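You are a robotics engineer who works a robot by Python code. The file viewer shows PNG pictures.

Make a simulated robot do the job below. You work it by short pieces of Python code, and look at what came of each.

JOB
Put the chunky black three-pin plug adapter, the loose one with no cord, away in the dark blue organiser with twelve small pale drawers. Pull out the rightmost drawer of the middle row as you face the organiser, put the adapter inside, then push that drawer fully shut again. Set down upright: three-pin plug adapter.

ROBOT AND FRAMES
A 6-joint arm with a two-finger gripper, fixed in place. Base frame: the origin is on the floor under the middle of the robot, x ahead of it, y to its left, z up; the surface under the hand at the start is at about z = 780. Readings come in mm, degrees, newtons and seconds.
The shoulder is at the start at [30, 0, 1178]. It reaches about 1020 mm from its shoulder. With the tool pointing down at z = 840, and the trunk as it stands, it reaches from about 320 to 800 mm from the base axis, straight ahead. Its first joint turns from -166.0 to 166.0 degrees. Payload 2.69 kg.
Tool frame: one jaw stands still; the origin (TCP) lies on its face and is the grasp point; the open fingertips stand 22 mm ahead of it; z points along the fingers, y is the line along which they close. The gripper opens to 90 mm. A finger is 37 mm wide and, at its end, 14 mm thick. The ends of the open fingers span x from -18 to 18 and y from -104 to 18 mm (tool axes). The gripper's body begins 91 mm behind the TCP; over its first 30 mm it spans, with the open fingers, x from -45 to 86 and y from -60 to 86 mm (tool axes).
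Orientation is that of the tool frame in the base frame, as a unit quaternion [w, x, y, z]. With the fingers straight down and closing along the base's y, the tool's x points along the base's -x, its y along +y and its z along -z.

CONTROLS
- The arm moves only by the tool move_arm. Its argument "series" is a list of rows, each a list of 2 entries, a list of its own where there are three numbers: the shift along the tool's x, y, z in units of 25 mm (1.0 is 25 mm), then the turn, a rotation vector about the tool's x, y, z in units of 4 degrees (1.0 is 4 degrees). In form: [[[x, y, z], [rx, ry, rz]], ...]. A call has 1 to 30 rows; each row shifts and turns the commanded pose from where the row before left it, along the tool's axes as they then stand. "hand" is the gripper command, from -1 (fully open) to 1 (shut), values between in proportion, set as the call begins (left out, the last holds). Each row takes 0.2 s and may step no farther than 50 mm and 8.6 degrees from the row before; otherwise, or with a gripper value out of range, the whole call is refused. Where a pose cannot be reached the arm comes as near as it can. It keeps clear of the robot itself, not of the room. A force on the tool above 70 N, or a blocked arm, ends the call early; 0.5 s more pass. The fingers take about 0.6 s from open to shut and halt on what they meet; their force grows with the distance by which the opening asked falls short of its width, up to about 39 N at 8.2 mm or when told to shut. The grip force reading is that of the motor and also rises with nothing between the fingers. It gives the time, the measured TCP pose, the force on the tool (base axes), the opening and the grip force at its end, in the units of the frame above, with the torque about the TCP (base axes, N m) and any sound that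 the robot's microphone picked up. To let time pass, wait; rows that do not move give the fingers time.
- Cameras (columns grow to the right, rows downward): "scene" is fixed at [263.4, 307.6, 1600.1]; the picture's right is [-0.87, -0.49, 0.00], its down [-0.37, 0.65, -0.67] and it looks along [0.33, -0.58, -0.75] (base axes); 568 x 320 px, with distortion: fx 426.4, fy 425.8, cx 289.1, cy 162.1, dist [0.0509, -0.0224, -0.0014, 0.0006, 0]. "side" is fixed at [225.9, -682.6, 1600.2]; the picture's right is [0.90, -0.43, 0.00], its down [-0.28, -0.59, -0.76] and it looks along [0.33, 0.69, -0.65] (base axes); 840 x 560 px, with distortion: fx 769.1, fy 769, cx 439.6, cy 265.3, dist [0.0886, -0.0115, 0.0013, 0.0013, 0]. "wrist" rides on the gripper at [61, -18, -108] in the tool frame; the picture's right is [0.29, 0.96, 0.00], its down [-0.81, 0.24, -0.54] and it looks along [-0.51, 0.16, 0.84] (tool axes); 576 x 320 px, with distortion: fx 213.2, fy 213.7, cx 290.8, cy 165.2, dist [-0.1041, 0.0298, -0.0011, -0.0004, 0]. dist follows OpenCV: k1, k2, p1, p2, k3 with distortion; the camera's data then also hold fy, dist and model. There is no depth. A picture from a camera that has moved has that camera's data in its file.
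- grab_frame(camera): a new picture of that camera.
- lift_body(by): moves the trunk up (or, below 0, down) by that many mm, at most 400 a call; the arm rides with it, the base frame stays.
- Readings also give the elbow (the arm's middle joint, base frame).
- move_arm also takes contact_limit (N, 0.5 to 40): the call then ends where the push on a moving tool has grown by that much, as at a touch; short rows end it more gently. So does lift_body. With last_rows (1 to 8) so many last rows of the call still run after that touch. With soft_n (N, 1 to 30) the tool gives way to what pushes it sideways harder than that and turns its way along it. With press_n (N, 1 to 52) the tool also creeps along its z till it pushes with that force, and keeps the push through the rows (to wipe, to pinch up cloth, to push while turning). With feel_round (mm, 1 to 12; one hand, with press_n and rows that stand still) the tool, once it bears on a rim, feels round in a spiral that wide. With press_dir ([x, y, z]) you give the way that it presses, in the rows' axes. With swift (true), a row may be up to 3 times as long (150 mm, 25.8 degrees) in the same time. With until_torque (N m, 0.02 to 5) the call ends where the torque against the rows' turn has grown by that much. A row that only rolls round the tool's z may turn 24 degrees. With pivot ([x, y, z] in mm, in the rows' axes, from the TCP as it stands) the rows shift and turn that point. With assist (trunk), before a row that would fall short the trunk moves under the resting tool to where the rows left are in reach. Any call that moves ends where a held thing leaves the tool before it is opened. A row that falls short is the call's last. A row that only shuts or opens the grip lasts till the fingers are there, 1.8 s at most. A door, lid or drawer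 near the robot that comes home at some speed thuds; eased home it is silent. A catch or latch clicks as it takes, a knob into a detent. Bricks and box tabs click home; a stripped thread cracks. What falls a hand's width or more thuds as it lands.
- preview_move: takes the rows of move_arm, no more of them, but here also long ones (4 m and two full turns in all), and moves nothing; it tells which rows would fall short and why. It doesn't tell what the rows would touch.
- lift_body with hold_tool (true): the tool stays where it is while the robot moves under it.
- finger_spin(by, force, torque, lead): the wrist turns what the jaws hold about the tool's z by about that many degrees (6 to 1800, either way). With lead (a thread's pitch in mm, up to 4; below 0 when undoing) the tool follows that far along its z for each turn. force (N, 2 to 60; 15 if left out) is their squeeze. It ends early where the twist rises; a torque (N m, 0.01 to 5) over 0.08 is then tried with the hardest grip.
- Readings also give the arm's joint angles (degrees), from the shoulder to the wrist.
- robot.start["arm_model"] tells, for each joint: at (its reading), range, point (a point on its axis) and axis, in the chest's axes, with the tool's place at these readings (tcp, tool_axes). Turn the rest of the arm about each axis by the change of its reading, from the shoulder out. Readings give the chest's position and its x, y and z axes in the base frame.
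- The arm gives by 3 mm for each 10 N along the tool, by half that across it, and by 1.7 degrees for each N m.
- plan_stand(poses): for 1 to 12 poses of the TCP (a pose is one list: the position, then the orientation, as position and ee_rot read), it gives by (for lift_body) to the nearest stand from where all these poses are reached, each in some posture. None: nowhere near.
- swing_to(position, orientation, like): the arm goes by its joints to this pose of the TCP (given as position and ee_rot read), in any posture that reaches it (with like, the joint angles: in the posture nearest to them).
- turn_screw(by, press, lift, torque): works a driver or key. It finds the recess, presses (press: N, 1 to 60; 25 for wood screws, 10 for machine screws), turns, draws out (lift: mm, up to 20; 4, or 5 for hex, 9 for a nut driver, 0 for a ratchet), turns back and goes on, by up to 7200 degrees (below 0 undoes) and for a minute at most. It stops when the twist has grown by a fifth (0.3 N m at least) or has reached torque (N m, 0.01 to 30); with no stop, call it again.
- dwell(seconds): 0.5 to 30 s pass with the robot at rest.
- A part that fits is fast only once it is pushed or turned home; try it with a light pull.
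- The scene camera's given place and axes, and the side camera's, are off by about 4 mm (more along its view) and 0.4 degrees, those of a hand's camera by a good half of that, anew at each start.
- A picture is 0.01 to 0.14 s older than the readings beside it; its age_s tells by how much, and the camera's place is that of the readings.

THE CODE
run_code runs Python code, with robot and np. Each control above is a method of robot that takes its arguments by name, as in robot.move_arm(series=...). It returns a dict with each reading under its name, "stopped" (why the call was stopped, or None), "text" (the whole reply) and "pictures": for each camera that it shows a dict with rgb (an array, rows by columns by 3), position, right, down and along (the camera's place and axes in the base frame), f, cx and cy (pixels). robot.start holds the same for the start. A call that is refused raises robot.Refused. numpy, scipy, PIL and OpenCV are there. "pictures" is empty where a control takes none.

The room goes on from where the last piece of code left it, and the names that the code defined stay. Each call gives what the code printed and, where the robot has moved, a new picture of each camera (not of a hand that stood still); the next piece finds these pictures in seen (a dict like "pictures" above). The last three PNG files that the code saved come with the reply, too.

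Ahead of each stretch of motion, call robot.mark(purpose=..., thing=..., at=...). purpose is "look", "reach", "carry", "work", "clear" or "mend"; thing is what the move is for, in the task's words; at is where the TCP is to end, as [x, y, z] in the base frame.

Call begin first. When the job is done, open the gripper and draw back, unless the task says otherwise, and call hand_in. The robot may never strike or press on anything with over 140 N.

Request:
begin()

```text
The code runs in /workdir/runs/start0.
t: 0.0
position: [422.7, -348.3, 1121.0]
ee_rot: [-0.001, 0.001, 1.0, 0.0]
force: [0.1, 0.2, -0.3]
moment: [0.0, 0.0, 0.0]
grip_width: 90.1
grasp_force: 0.1
joint angles: [41.6, 22.1, 0.0, 102.0, 0.0, 55.8, -41.6]
elbow: [172.4, -126.2, 1541.2]
trunk travel left (down, up): [-247.0, 293.0]
chest position: [2.5, -2.0, 1177.5]
chest axes: [[1.0, 0.0, -0.0022], [0.0, 1.0, 0.0017], [0.0022, -0.0017, 1.0]]
at 0 s; pictures: scene, wrist, side
```

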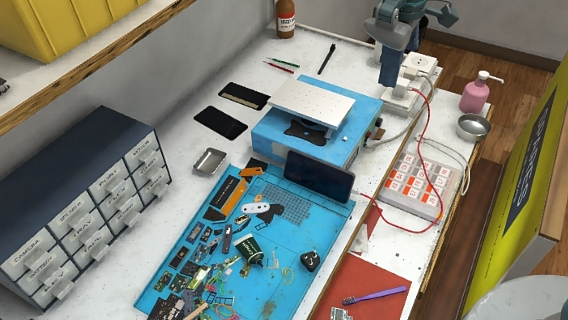

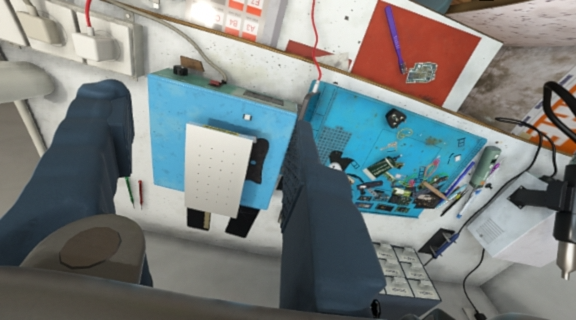

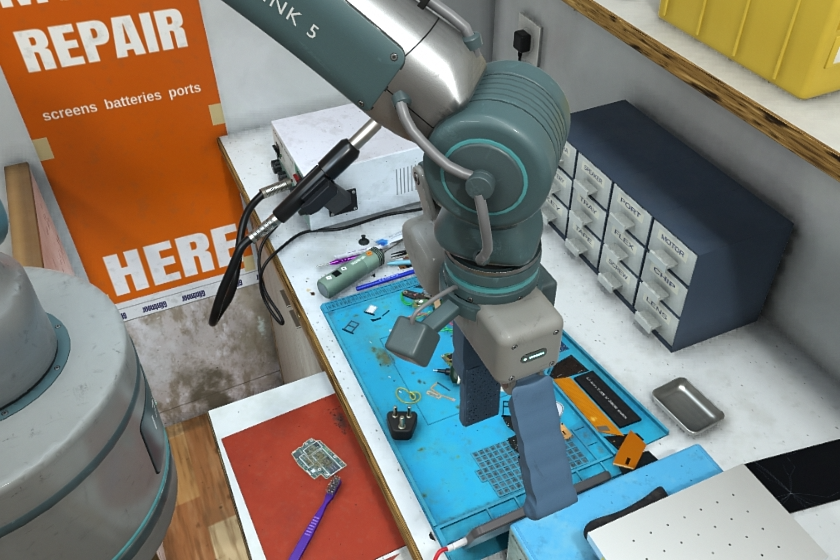

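```python
import cv2, json
from PIL import Image
S=robot.start
print(S.keys())
for k,v in S.items():
    if k!='pictures': print(k,v)
for k,p in S['pictures'].items():
    print(k,{a:(b if a!='rgb' else b.shape) for a,b in p.items()})
def crop(p,x0,y0,x1,y1,s,name):
    im=p['rgb'][y0:y1,x0:x1]
    im=cv2.resize(im,None,fx=s,fy=s,interpolation=cv2.INTER_CUBIC)
    Image.fromarray(im).save(name)
P0=S['pictures']
crop(P0['side'],520,90,820,370,4,'a.png')
crop(P0['scene'],0,90,200,320,5,'b.png')
crop(P0['side'],360,380,460,460,10,'c.png')
```

```text
dict_keys(['stopped', 'text', 't', 'position', 'ee_rot', 'force', 'moment', 'grip_width', 'grasp_force', 'joint angles', 'elbow', 'trunk travel left (down, up)', 'chest position', 'chest axes', 'pictures', 'arm_model'])
stopped None
text t: 0.0
position: [422.7, -348.3, 1121.0]
ee_rot: [-0.001, 0.001, 1.0, 0.0]
force: [0.1, 0.2, -0.3]
moment: [0.0, 0.0, 0.0]
grip_width: 90.1
grasp_force: 0.1
joint angles: [41.6, 22.1, 0.0, 102.0, 0.0, 55.8, -41.6]
elbow: [172.4, -126.2, 1541.2]
trunk travel left (down, up): [-247.0, 293.0]
chest position: [2.5, -2.0, 1177.5]
chest axes: [[1.0, 0.0, -0.0022], [0.0, 1.0, 0.0017], [0.0022, -0.0017, 1.0]]
t 0.0
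position [422.7, -348.3, 1121.0]
ee_rot [-0.001, 0.001, 1.0, 0.0]
force [0.1, 0.2, -0.3]
moment [0.0, 0.0, 0.0]
grip_width 90.1
grasp_force 0.1
joint angles [41.6, 22.1, 0.0, 102.0, 0.0, 55.8, -41.6]
elbow [172.4, -126.2, 1541.2]
trunk travel left (down, up) [-247.0, 293.0]
chest position [2.5, -2.0, 1177.5]
chest axes [[1.0, 0.0, -0.0022], [0.0, 1.0, 0.0017], [0.0022, -0.0017, 1.0]]
arm_model {'at': [41.6, 22.12, 0.0, 102.04, 0.01, 55.76, -41.61], 'range': [[-164.0, 164.0], [-84.0, 118.0], [0.0, 0.0], [2.0, 147.0], [-164.0, 164.0], [-115.0, 115.0], [-172.0, 172.0]], 'point': [[27.7, 1.7, -172.4], [27.3, 2.0, 0.7], [61.4, -28.3, 113.6], [168.1, -123.1, 362.1], [258.9, -203.8, 327.9], [416.8, -343.9, 185.5], [417.0, -344.1, 115.5]], 'axis': [[0.0022, -0.0017, -1.0], [0.664, 0.7477, 0.0002], [0.0, 0.0, 0.0], [0.664, 0.7477, 0.0002], [0.62, -0.5504, -0.5592], [0.6641, 0.7476, 0.0005], [0.0035, -0.0025, -1.0]], 'slides': [False, False, False, False, False, False, False], 'tcp': [417.6, -344.5, -52.5], 'tool_axes': [[-1.0, 0.0, -0.0035], [0.0, 1.0, -0.0025], [0.0035, -0.0025, -1.0]]}
scene {'position': array([ 263.4,  307.6, 1600.1]), 'right': array([-0.871 , -0.4913,  0.    ]), 'down': array([-0.3666,  0.6498, -0.6658]), 'along': array([ 0.3271, -0.5799, -0.7461]), 'f': 426.4, 'cx': 289.1, 'cy': 162.1, 'fy': 425.8, 'dist': array([ 0.0509, -0.0224, -0.0014,  0.0006,  0.    ]), 'model': 'radial', 'age_s': 0.107, 'rgb': (320, 568, 3)}
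wrist {'position': array([ 362.7, -367.8, 1227.9]), 'right': array([-2.871e-01,  9.579e-01, -2.000e-04]), 'down': array([0.809 , 0.2425, 0.5354]), 'along': array([ 0.5129,  0.1536, -0.8446]), 'f': 213.2, 'cx': 290.8, 'cy': 165.2, 'fy': 213.7, 'dist': array([-0.1041,  0.0298, -0.0011, -0.0004,  0.    ]), 'model': 'radial', 'age_s': 0.042, 'rgb': (320, 576, 3)}
side {'position': array([ 225.9, -682.6, 1600.2]), 'right': array([ 0.9035, -0.4285,  0.    ]), 'down': array([-0.279 , -0.5883, -0.759 ]), 'along': array([ 0.3252,  0.6857, -0.6511]), 'f': 769.1, 'cx': 439.6, 'cy': 265.3, 'fy': 769.0, 'dist': array([ 0.0886, -0.0115,  0.0013,  0.0013,  0.    ]), 'model': 'radial', 'age_s': 0.118, 'rgb': (560, 840, 3)}
at 0 s; pictures: a.png, b.png, c.png
```

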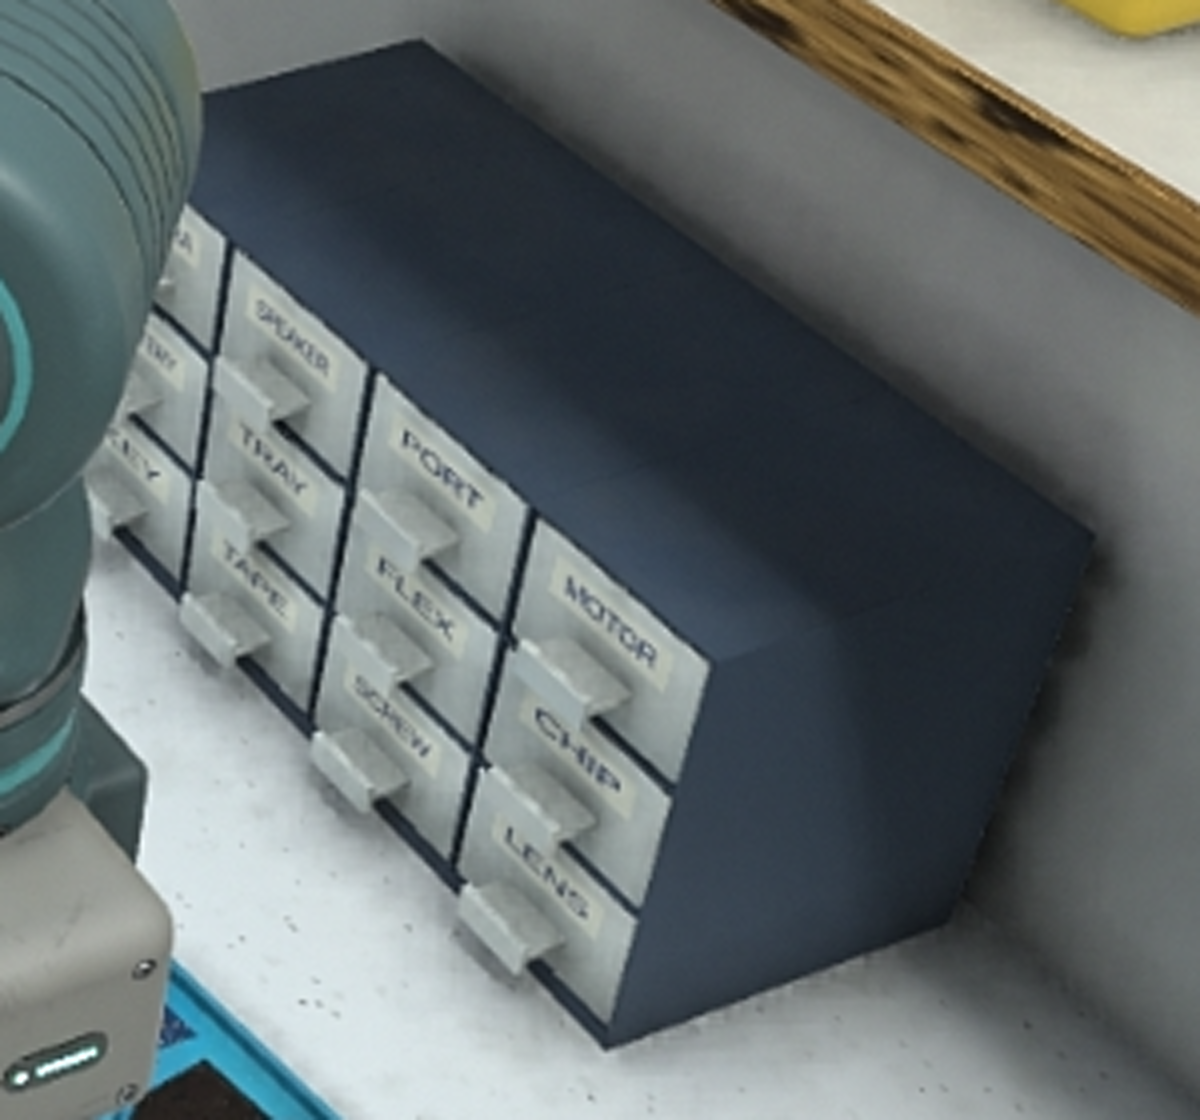

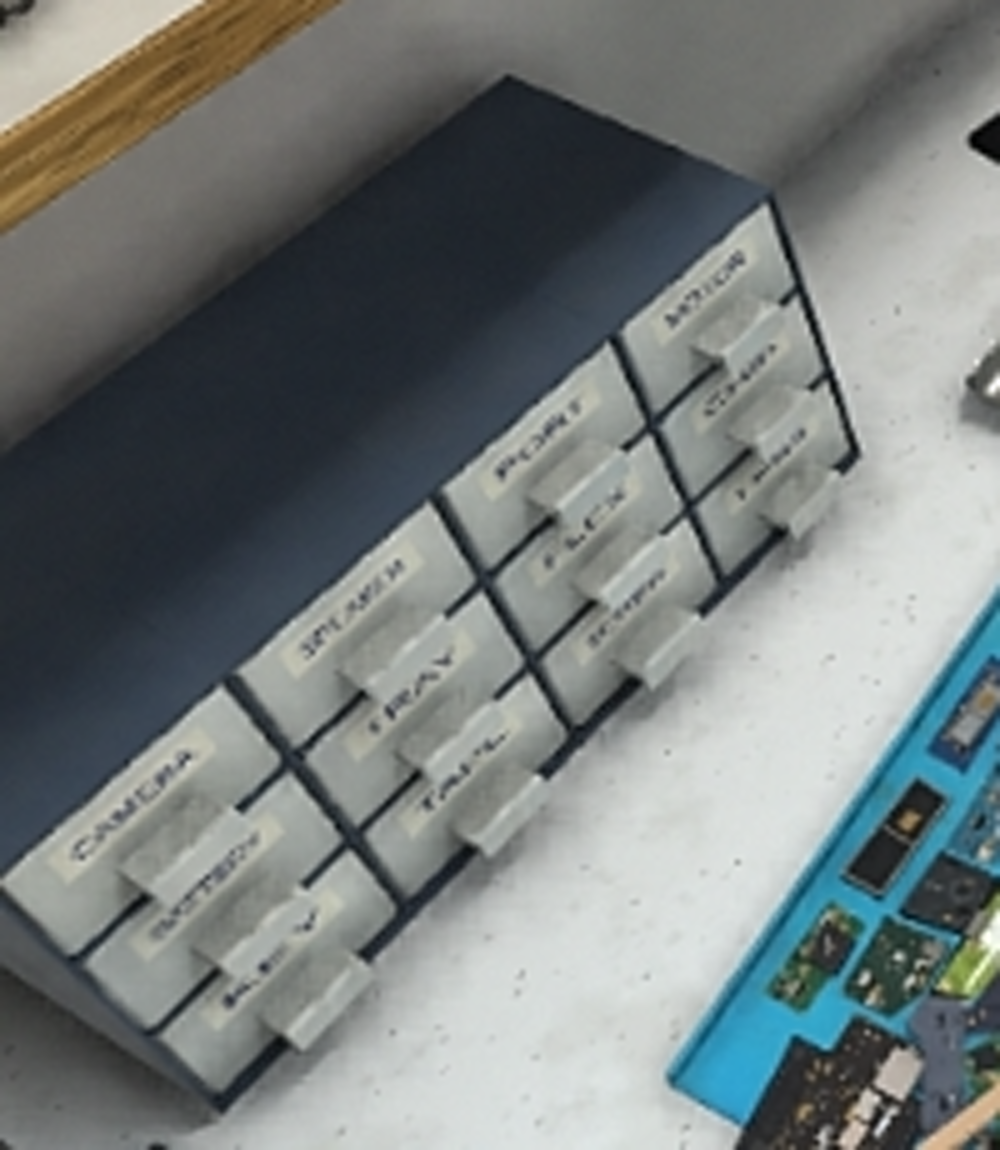

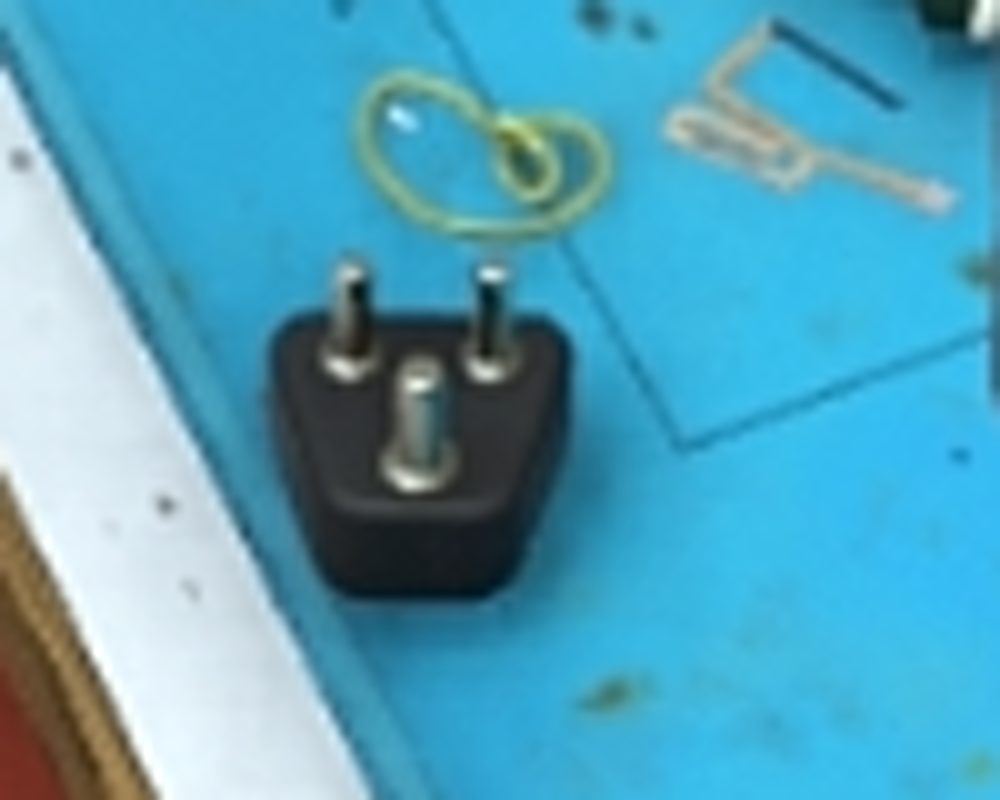

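```python
def avg(cam,n=8):
    ims=[]
    for i in range(n):
        r=robot.grab_frame(camera=cam)
        p=r['pictures'][cam]
        ims.append(p['rgb'].astype(np.float32))
    q=dict(p); q['rgb']=np.clip(np.mean(ims,0)+0.5,0,255).astype(np.uint8)
    return q
def K(p): return np.array([[p['f'],0,p['cx']],[0,p.get('fy',p['f']),p['cy']],[0,0,1.]])
def Rc(p): return np.array([p['right'],p['down'],p['along']],float)
def ray(p,uv):
    x=cv2.undistortPointsIter(np.array([[uv]],float),K(p),np.array(p['dist'],float),None,None,(cv2.TERM_CRITERIA_COUNT|cv2.TERM_CRITERIA_EPS,100,1e-9))[0,0]
    d=Rc(p).T@np.array([x[0],x[1],1.]); return np.array(p['position'],float),d/np.linalg.norm(d)
def proj(p,X):
    X=np.atleast_2d(np.array(X,float)); c=(X-p['position'])@Rc(p).T
    uv,_=cv2.projectPoints(c,np.zeros(3),np.zeros(3),K(p),np.array(p['dist'],float)); return uv[:,0]
def onz(p,uv,z):
    o,d=ray(p,uv); return o+d*(z-o[2])/d[2]
def tri(*obs):
    A=np.zeros((3,3));b=np.zeros(3);rs=[]
    for p,uv in obs:
        o,d=ray(p,uv);M=np.eye(3)-np.outer(d,d);A+=M;b+=M@o;rs.append((o,M))
    X=np.linalg.solve(A,b); return X.round(1),[round(float(np.linalg.norm(M@(X-o))),1) for o,M in rs]
def cp(x0,y0,s): return lambda u,v:(x0+(u+.5)/s-.5,y0+(v+.5)/s-.5)
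A={c:avg(c,10) for c in ['scene','side','wrist']}
np.set_printoptions(suppress=True,precision=2)
a=cp(520,90,4);b=cp(0,90,5)
for n,u,v in [('top right front',(715,660),(772,195)),('bottom right front',(608,1050),(861,458)),('top right back',(1096,536),(508,73)),('top div 3',(533,508),(617,335)),('top div2',(373,368),(437,495)),('top div1',(232,245),(230,678)),('bot div3',(455,880),(725,588))]:
    print(n,tri((A['side'],a(*u)),(A['scene'],b(*v))))
crop(A['side'],610,205,720,360,8,'a.png')
crop(A['scene'],110,120,185,210,12,'b.png')
crop(A['wrist'],350,225,460,320,10,'c.png')
```

```text
top right front (array([ 850.4, -133.4,  959.5]), [3.8, 3.8])
bottom right front (array([ 850.4, -134.5,  778.3]), [4.1, 4.1])
top right back (array([1005.6, -135.4,  960. ]), [3.0, 3.0])
top div 3 (array([850.9, -40.5, 957.4]), [3.6, 3.6])
top div2 (array([851.7,  53.9, 956.5]), [3.8, 3.8])
top div1 (array([852.7, 148.1, 955.2]), [3.8, 3.8])
bot div3 (array([853.1, -40.8, 780. ]), [4.0, 4.0])
at 0 s; pictures: a.png, b.png, c.png
```

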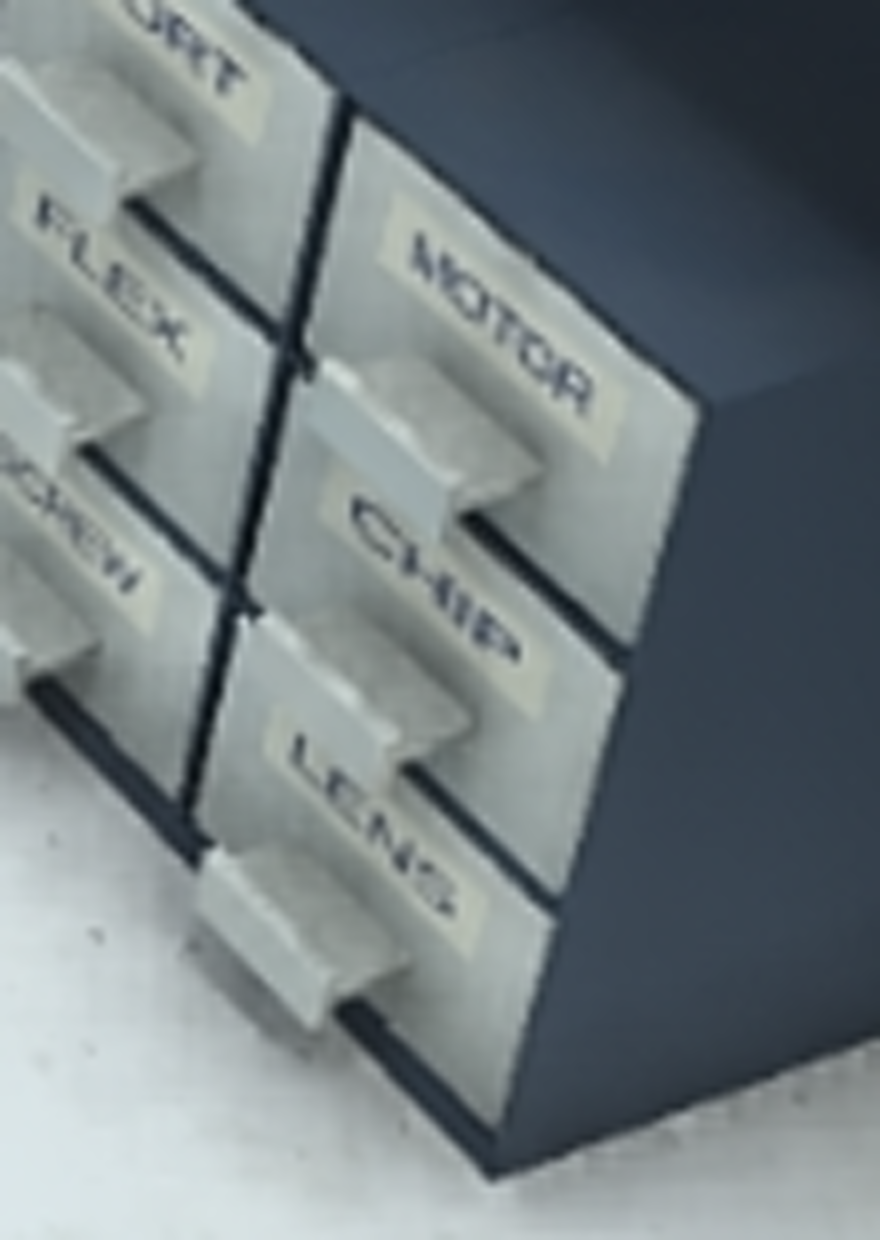

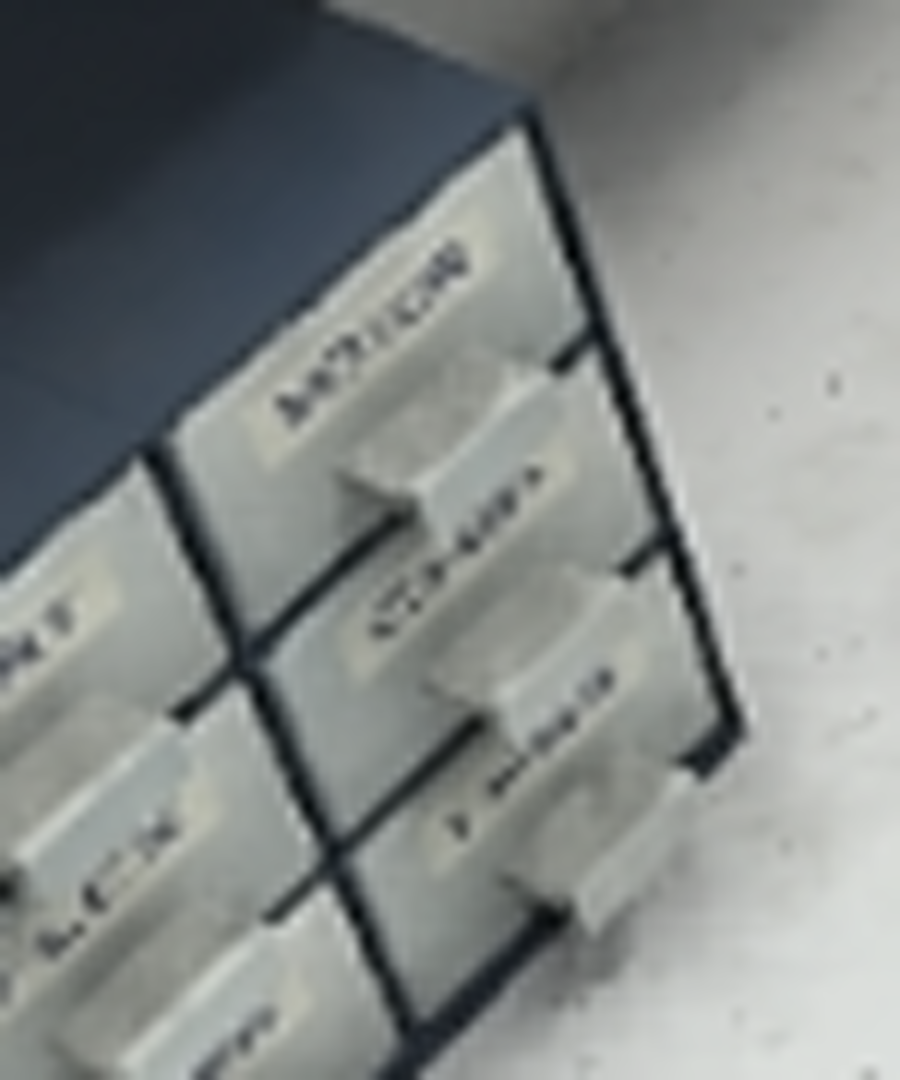

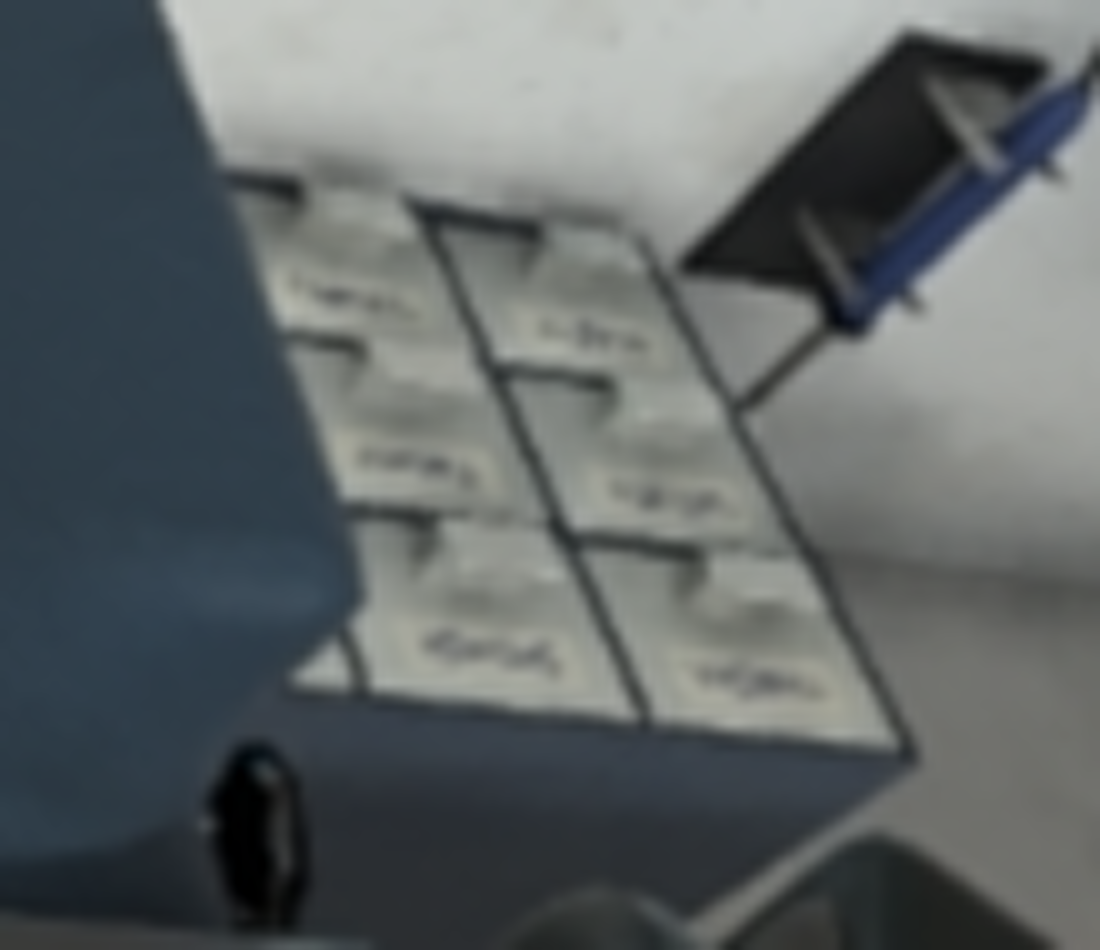

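```python
a=cp(610,205,8);b=cp(110,120,12)
def onx(p,uv,x):
    o,d=ray(p,uv); return o+d*(x-o[0])/d[0]
for n,u,v in [('CHIP lip top left',(243,617),(495,698)),('CHIP lip top right',(393,742),(625,578)),('CHIP root left',(325,605),(425,680)),('CHIP root right',(472,720),(560,560)),
  ('MOTOR lip top left',(320,362),(415,492)),('MOTOR lip top right',(455,485),(550,370)),('MOTOR root left',(400,352),(340,465)),('MOTOR root right',(542,463),(478,345)),
  ('LENS lip top left',(208,850),(570,900)),('LENS lip top right',(330,978),(688,775)),('LENS lip bot left',(195,905),(588,935)),('LENS lip bot right',(315,1032),(705,815)),
  ('cross 1',(290,350),(245,668)),('cross 2',(232,592),(333,862)),('right 1',(628,665),(598,330)),('right 2',(558,905),(668,535))]:
    print(n,tri((A['side'],a(*u)),(A['scene'],b(*v))))
print(onz(A['side'],a(493,1180),780),onz(A['scene'],b(748,735),780))
crop(A['scene'],290,240,335,285,20,'a.png')
crop(A['wrist'],375,95,420,140,20,'b.png')
crop(A['side'],375,395,430,450,18,'c.png')
```

```text
CHIP lip top left (array([828.1, -68.9, 871.4]), [1.6, 1.6])
CHIP lip top right (array([ 830.9, -105.2,  869.2]), [3.5, 3.5])
CHIP root left (array([846.5, -68.5, 866.5]), [2.0, 2.0])
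CHIP root right (array([ 847.9, -104.6,  866.4]), [4.3, 4.3])
MOTOR lip top left (array([830.5, -69.5, 927.9]), [3.0, 3.0])
MOTOR lip top right (array([ 831. , -104.6,  927. ]), [3.4, 3.4])
MOTOR root left (array([848.4, -69.6, 924.4]), [2.3, 2.3])
MOTOR root right (array([ 848.9, -104.6,  924.8]), [3.8, 3.8])
LENS lip top left (array([830.4, -68.8, 811.4]), [3.9, 3.9])
LENS lip top right (array([ 831. , -104.2,  810.8]), [3.5, 3.5])
LENS lip bot left (array([829.8, -69.7, 798.9]), [3.3, 3.3])
LENS lip bot right (array([ 830.4, -104.6,  797.8]), [3.3, 3.3])
cross 1 (array([852.5, -38.9, 899.4]), [3.8, 3.8])
cross 2 (array([851.7, -39.2, 842.8]), [3.5, 3.5])
right 1 (array([ 850.8, -132.2,  901.9]), [3.1, 3.1])
right 2 (array([ 850.1, -131.7,  845.2]), [3.9, 3.9])
[ 853.86 -133.77  780.  ] [ 844.88 -133.24  780.  ]
at 0 s; pictures: a.png, b.png, c.png
```

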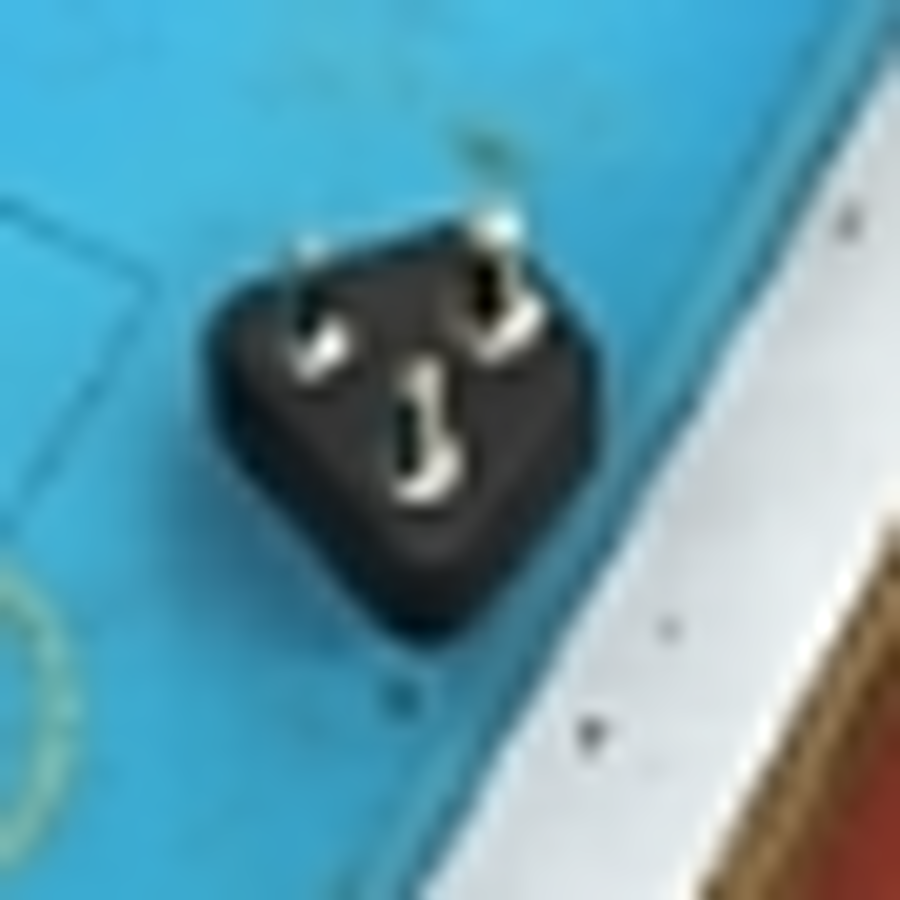

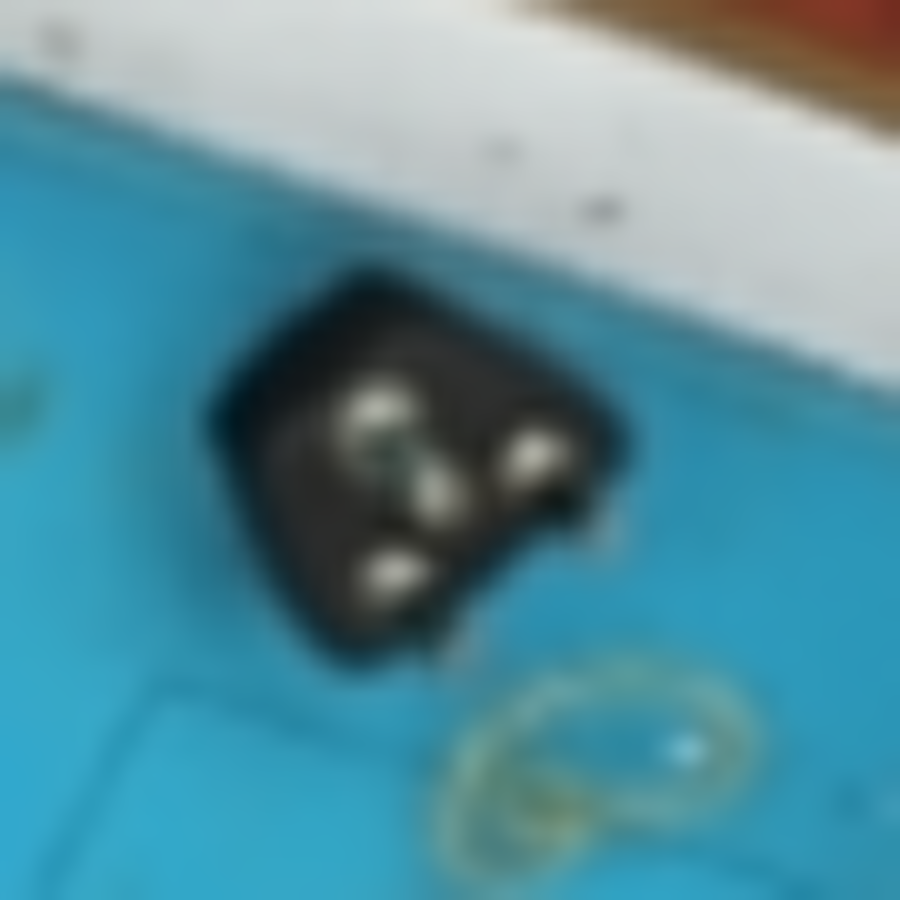

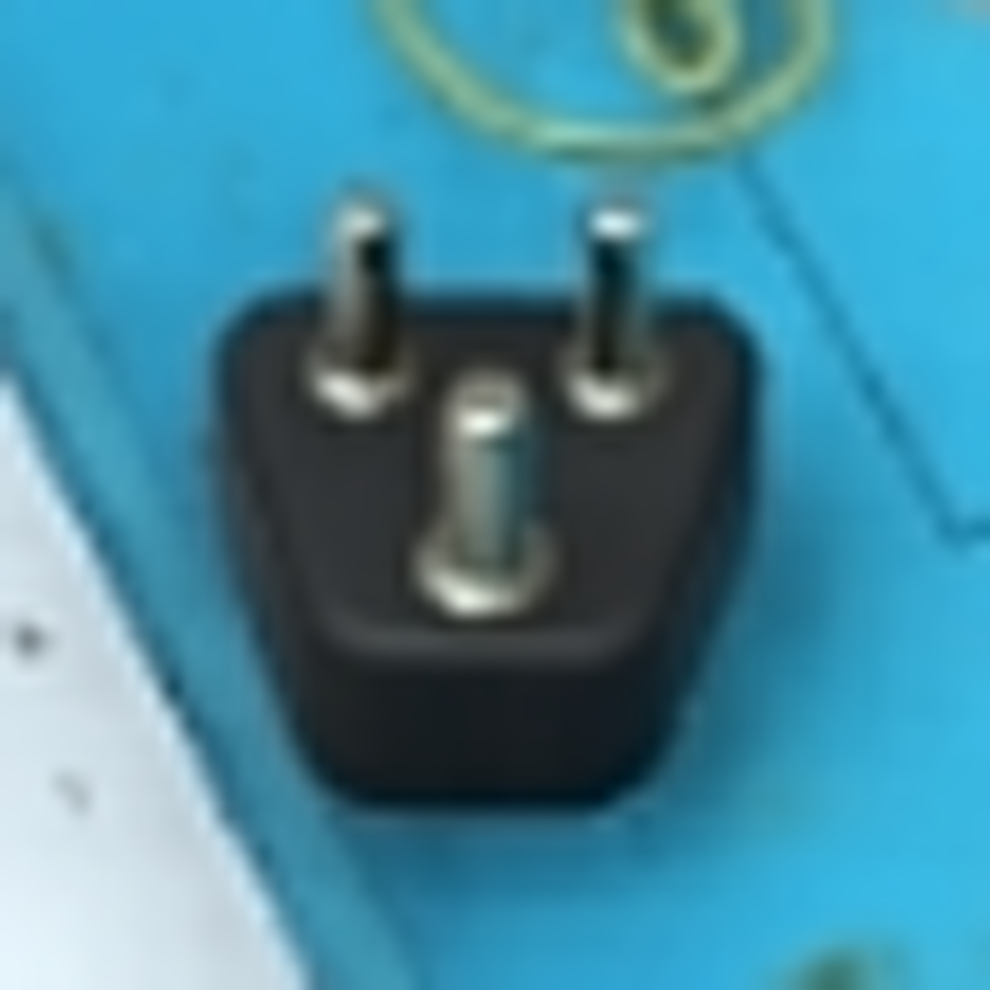

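```python
a=cp(290,240,20);b=cp(375,95,20);c=cp(375,395,18)
pts=[('big base',(495,315),(380,425),(485,565)),('big tip',(495,222),(440,495),(487,395)),
('L base',(428,470),(535,465),(358,375)),('L tip',(420,372),(600,535),(362,210)),
('R base',(315,345),(395,580),(610,378)),('R tip',(308,252),(458,655),(617,210)),
('speck1',(592,735),(603,210),(28,640)),('speck2',(668,628),(500,152),(72,790)),('matcorner',(155,285),(160,685),(955,540)),('stain',(485,155),(10,405),(900,975))]
for n,u,v,w in pts:
    print(n,tri((A['scene'],a(*u)),(A['side'],c(*w))),tri((A['scene'],a(*u)),(A['wrist'],b(*v)),(A['side'],c(*w))))
for n,u,v,w in pts[6:]:
    print(n,onz(A['scene'],a(*u),780),onz(A['wrist'],b(*v),780),onz(A['side'],c(*w),780))
crop(A['scene'],0,0,568,320,3,'a.png')
crop(A['wrist'],0,0,576,320,3,'b.png')
crop(A['side'],0,0,840,560,2,'c.png')
```

```text
big base (array([ 441.1, -108.9,  805.8]), [3.3, 3.3]) (array([ 441.6, -111.6,  801.7]), [2.9, 4.9, 5.9])
big tip (array([ 441.9, -108.8,  824.1]), [3.2, 3.2]) (array([ 442.7, -111.8,  819.7]), [3.0, 5.3, 6.1])
L base (array([439.2, -89.7, 805.7]), [3.5, 3.5]) (array([440. , -92.3, 801.3]), [3.3, 5.1, 6.1])
L tip (array([440.6, -89.9, 823.9]), [3.1, 3.1]) (array([441.3, -92.7, 819.3]), [2.8, 5.2, 6.0])
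R base (array([456. , -97. , 804.9]), [3.2, 3.2]) (array([456.7, -99.8, 800.4]), [2.9, 5.2, 6.0])
R tip (array([457.2, -96.9, 822.9]), [3.1, 3.1]) (array([458. , -99.7, 818.4]), [2.8, 5.2, 6.0])
speck1 (array([415.4, -83.1, 781.5]), [3.2, 3.2]) (array([416. , -85.7, 777.1]), [3.1, 4.9, 5.7])
speck2 (array([413.5, -97.3, 782.4]), [2.9, 2.9]) (array([ 414.1, -100.2,  777.8]), [2.8, 5.3, 5.9])
matcorner (array([ 479.1, -105.7,  783.8]), [3.0, 3.0]) (array([ 480.2, -108.1,  779.9]), [3.1, 4.5, 5.2])
stain (array([ 457.9, -138. ,  783.2]), [5.1, 5.1]) (array([ 457.7, -140.6,  779.5]), [4.3, 4.9, 7.3])
speck1 [412.45 -83.39 780.  ] [415.42 -93.12 780.  ] [419.04 -81.71 780.  ]
speck2 [410.96 -98.12 780.  ] [ 413.48 -107.62  780.  ] [417.03 -95.29 780.  ]
matcorner [ 477.03 -107.03  780.  ] [ 480.11 -113.35  780.  ] [ 483.46 -102.53  780.  ]
stain [ 453.31 -138.75  780.  ] [ 455.68 -146.09  780.  ] [ 464.12 -135.25  780.  ]
at 0 s; pictures: a.png, b.png, c.png
```

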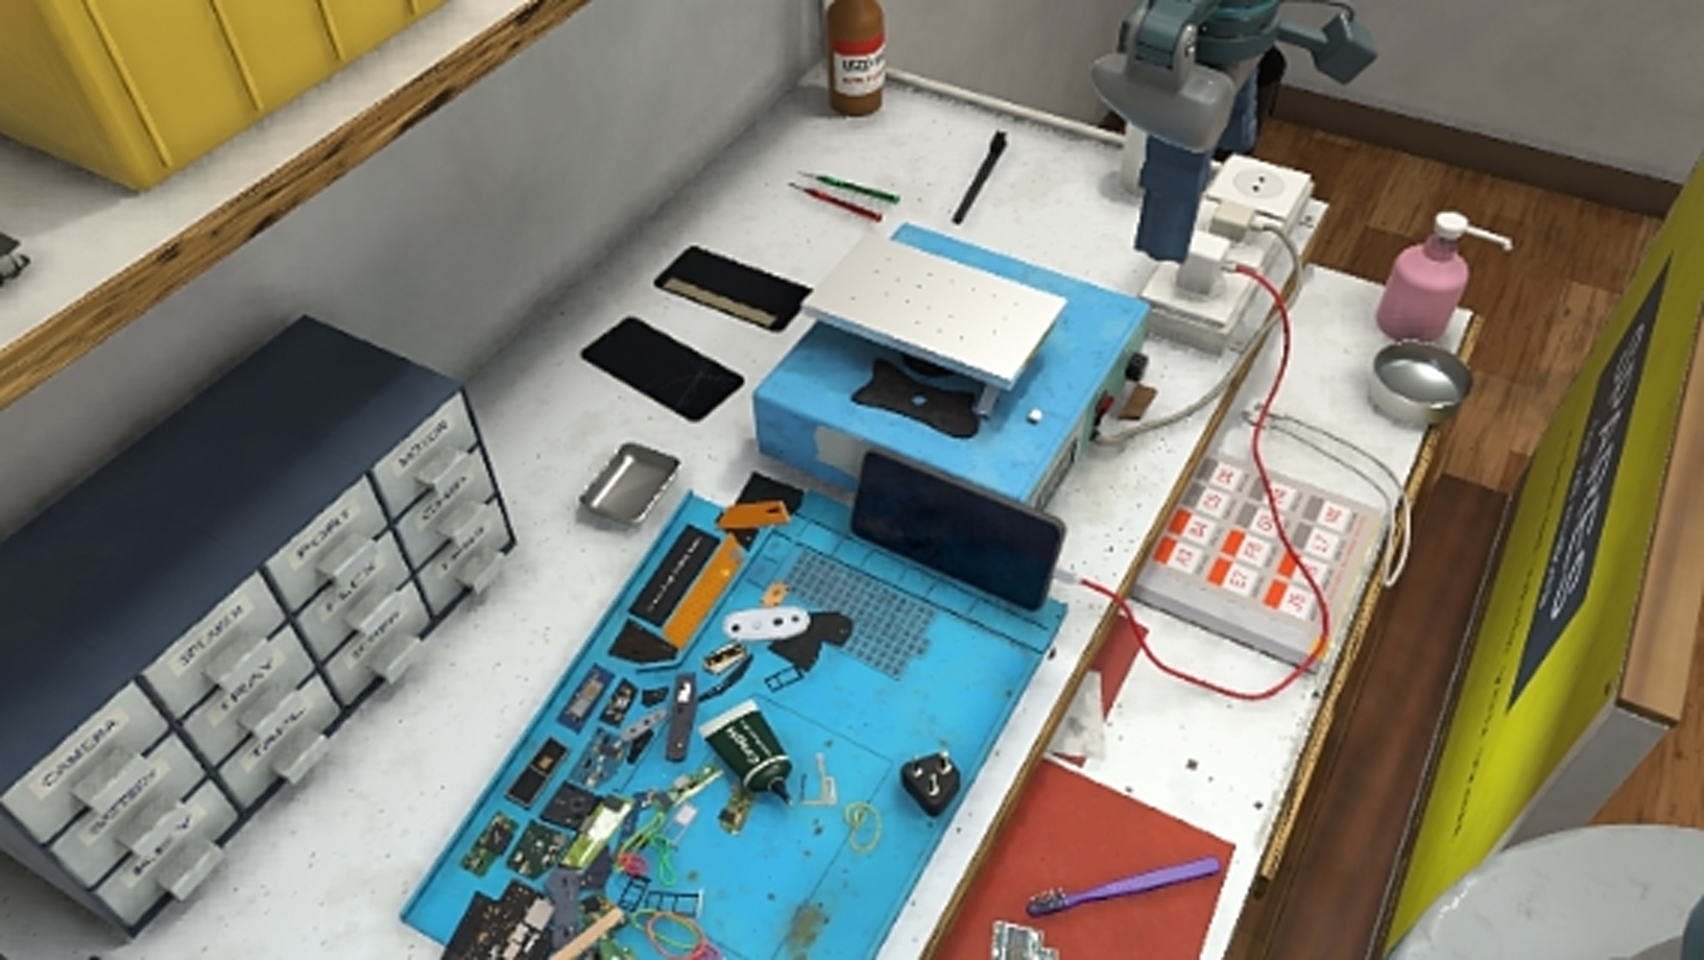

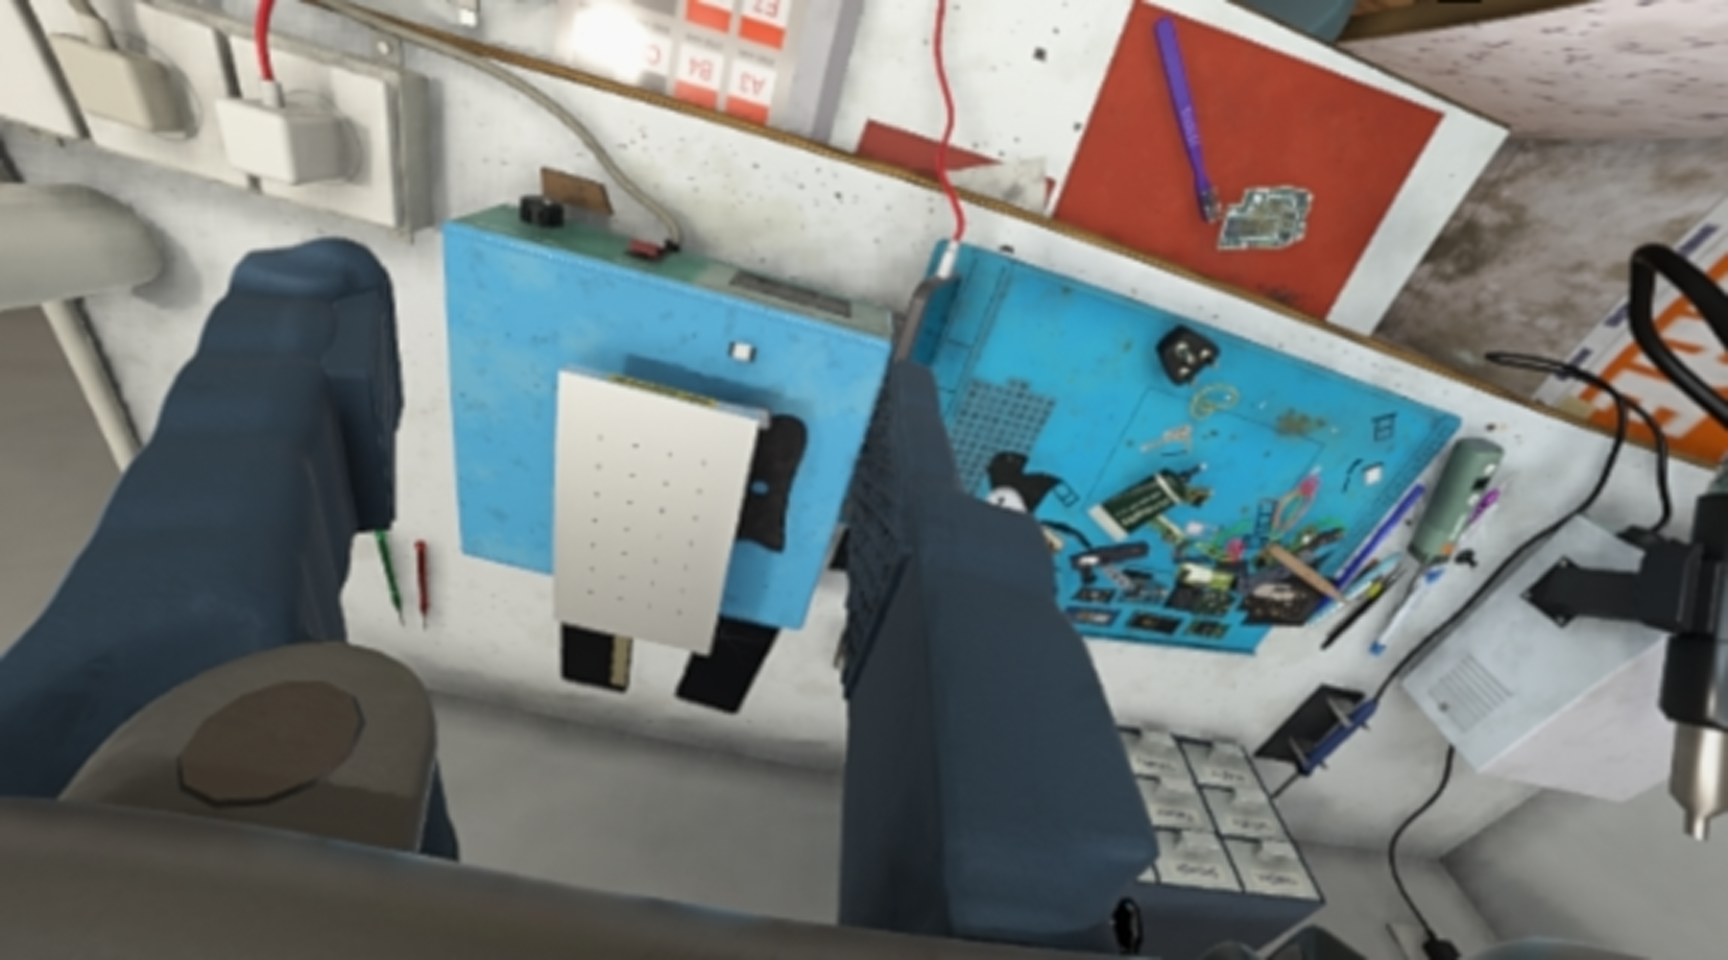

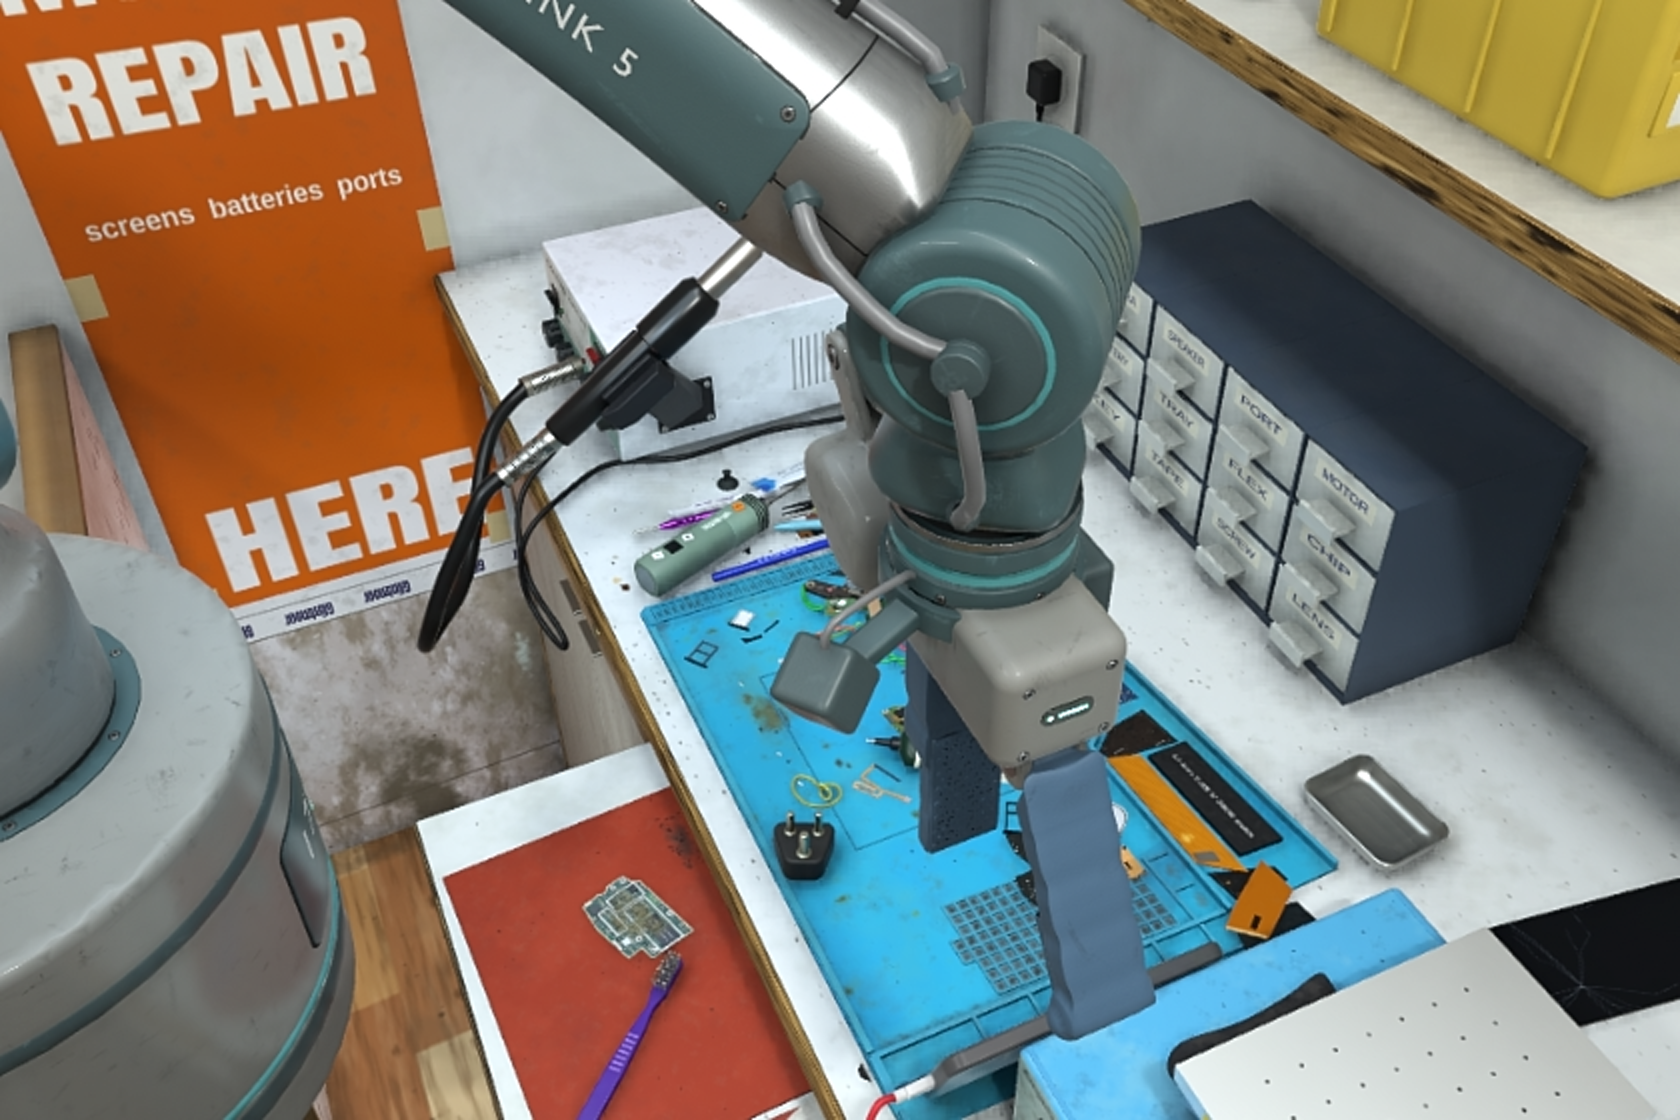

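```python
a=cp(0,0,3);c=cp(0,0,2)
for u,w in [((165,163),(1325,32)),((258,105),(1393,70)),((338,57),(1466,112)),((410,10),(1543,160))]:
    X,e=tri((A['scene'],a(*u)),(A['side'],c(*w)));print(X,e)
zs=X[2]
print('shelf edge',onz(A['scene'],a(0,355),zs-5),onz(A['scene'],a(530,0),zs-5),onz(A['side'],c(1680,335),zs-5),onz(A['side'],c(1170,0),zs-5))
print('machine top corner',tri((A['scene'],a(753,392)),(A['side'],c(1395,888))))
print('plate corner',tri((A['scene'],a(803,305)),(A['side'],c(1490,928))))
print('phone top',tri((A['scene'],a(868,450)),(A['side'],c(1218,945))))
print('tube tip',tri((A['scene'],a(793,803)),(A['side'],c(866,741))))
crop(A['side'],370,230,600,540,4,'a.png')
crop(A['scene'],350,0,470,100,9,'b.png')
crop(A['wrist'],0,60,400,320,4,'c.png')
```

```text
[ 836.6    1.5 1227.8] [0.9, 0.9]
[ 836.6  -58.4 1228.4] [1.0, 1.0]
[ 837.5 -115.7 1227.5] [1.3, 1.3]
[ 837.2 -173.1 1227.3] [0.1, 0.1]
shelf edge [ 789.46  130.67 1222.3 ] [ 792.73 -223.96 1222.3 ] [ 781.93 -314.7  1222.3 ] [ 793.1    94.74 1222.3 ]
machine top corner (array([ 726.1, -314.6,  859.4]), [2.0, 2.0])
plate corner (array([ 716.7, -380.3,  910.6]), [3.9, 3.9])
phone top (array([ 611.3, -304.2,  859.1]), [2.9, 2.9])
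tube tip (array([519.3, -36.5, 799.6]), [2.6, 2.6])
at 0 s; pictures: a.png, b.png, c.png
```

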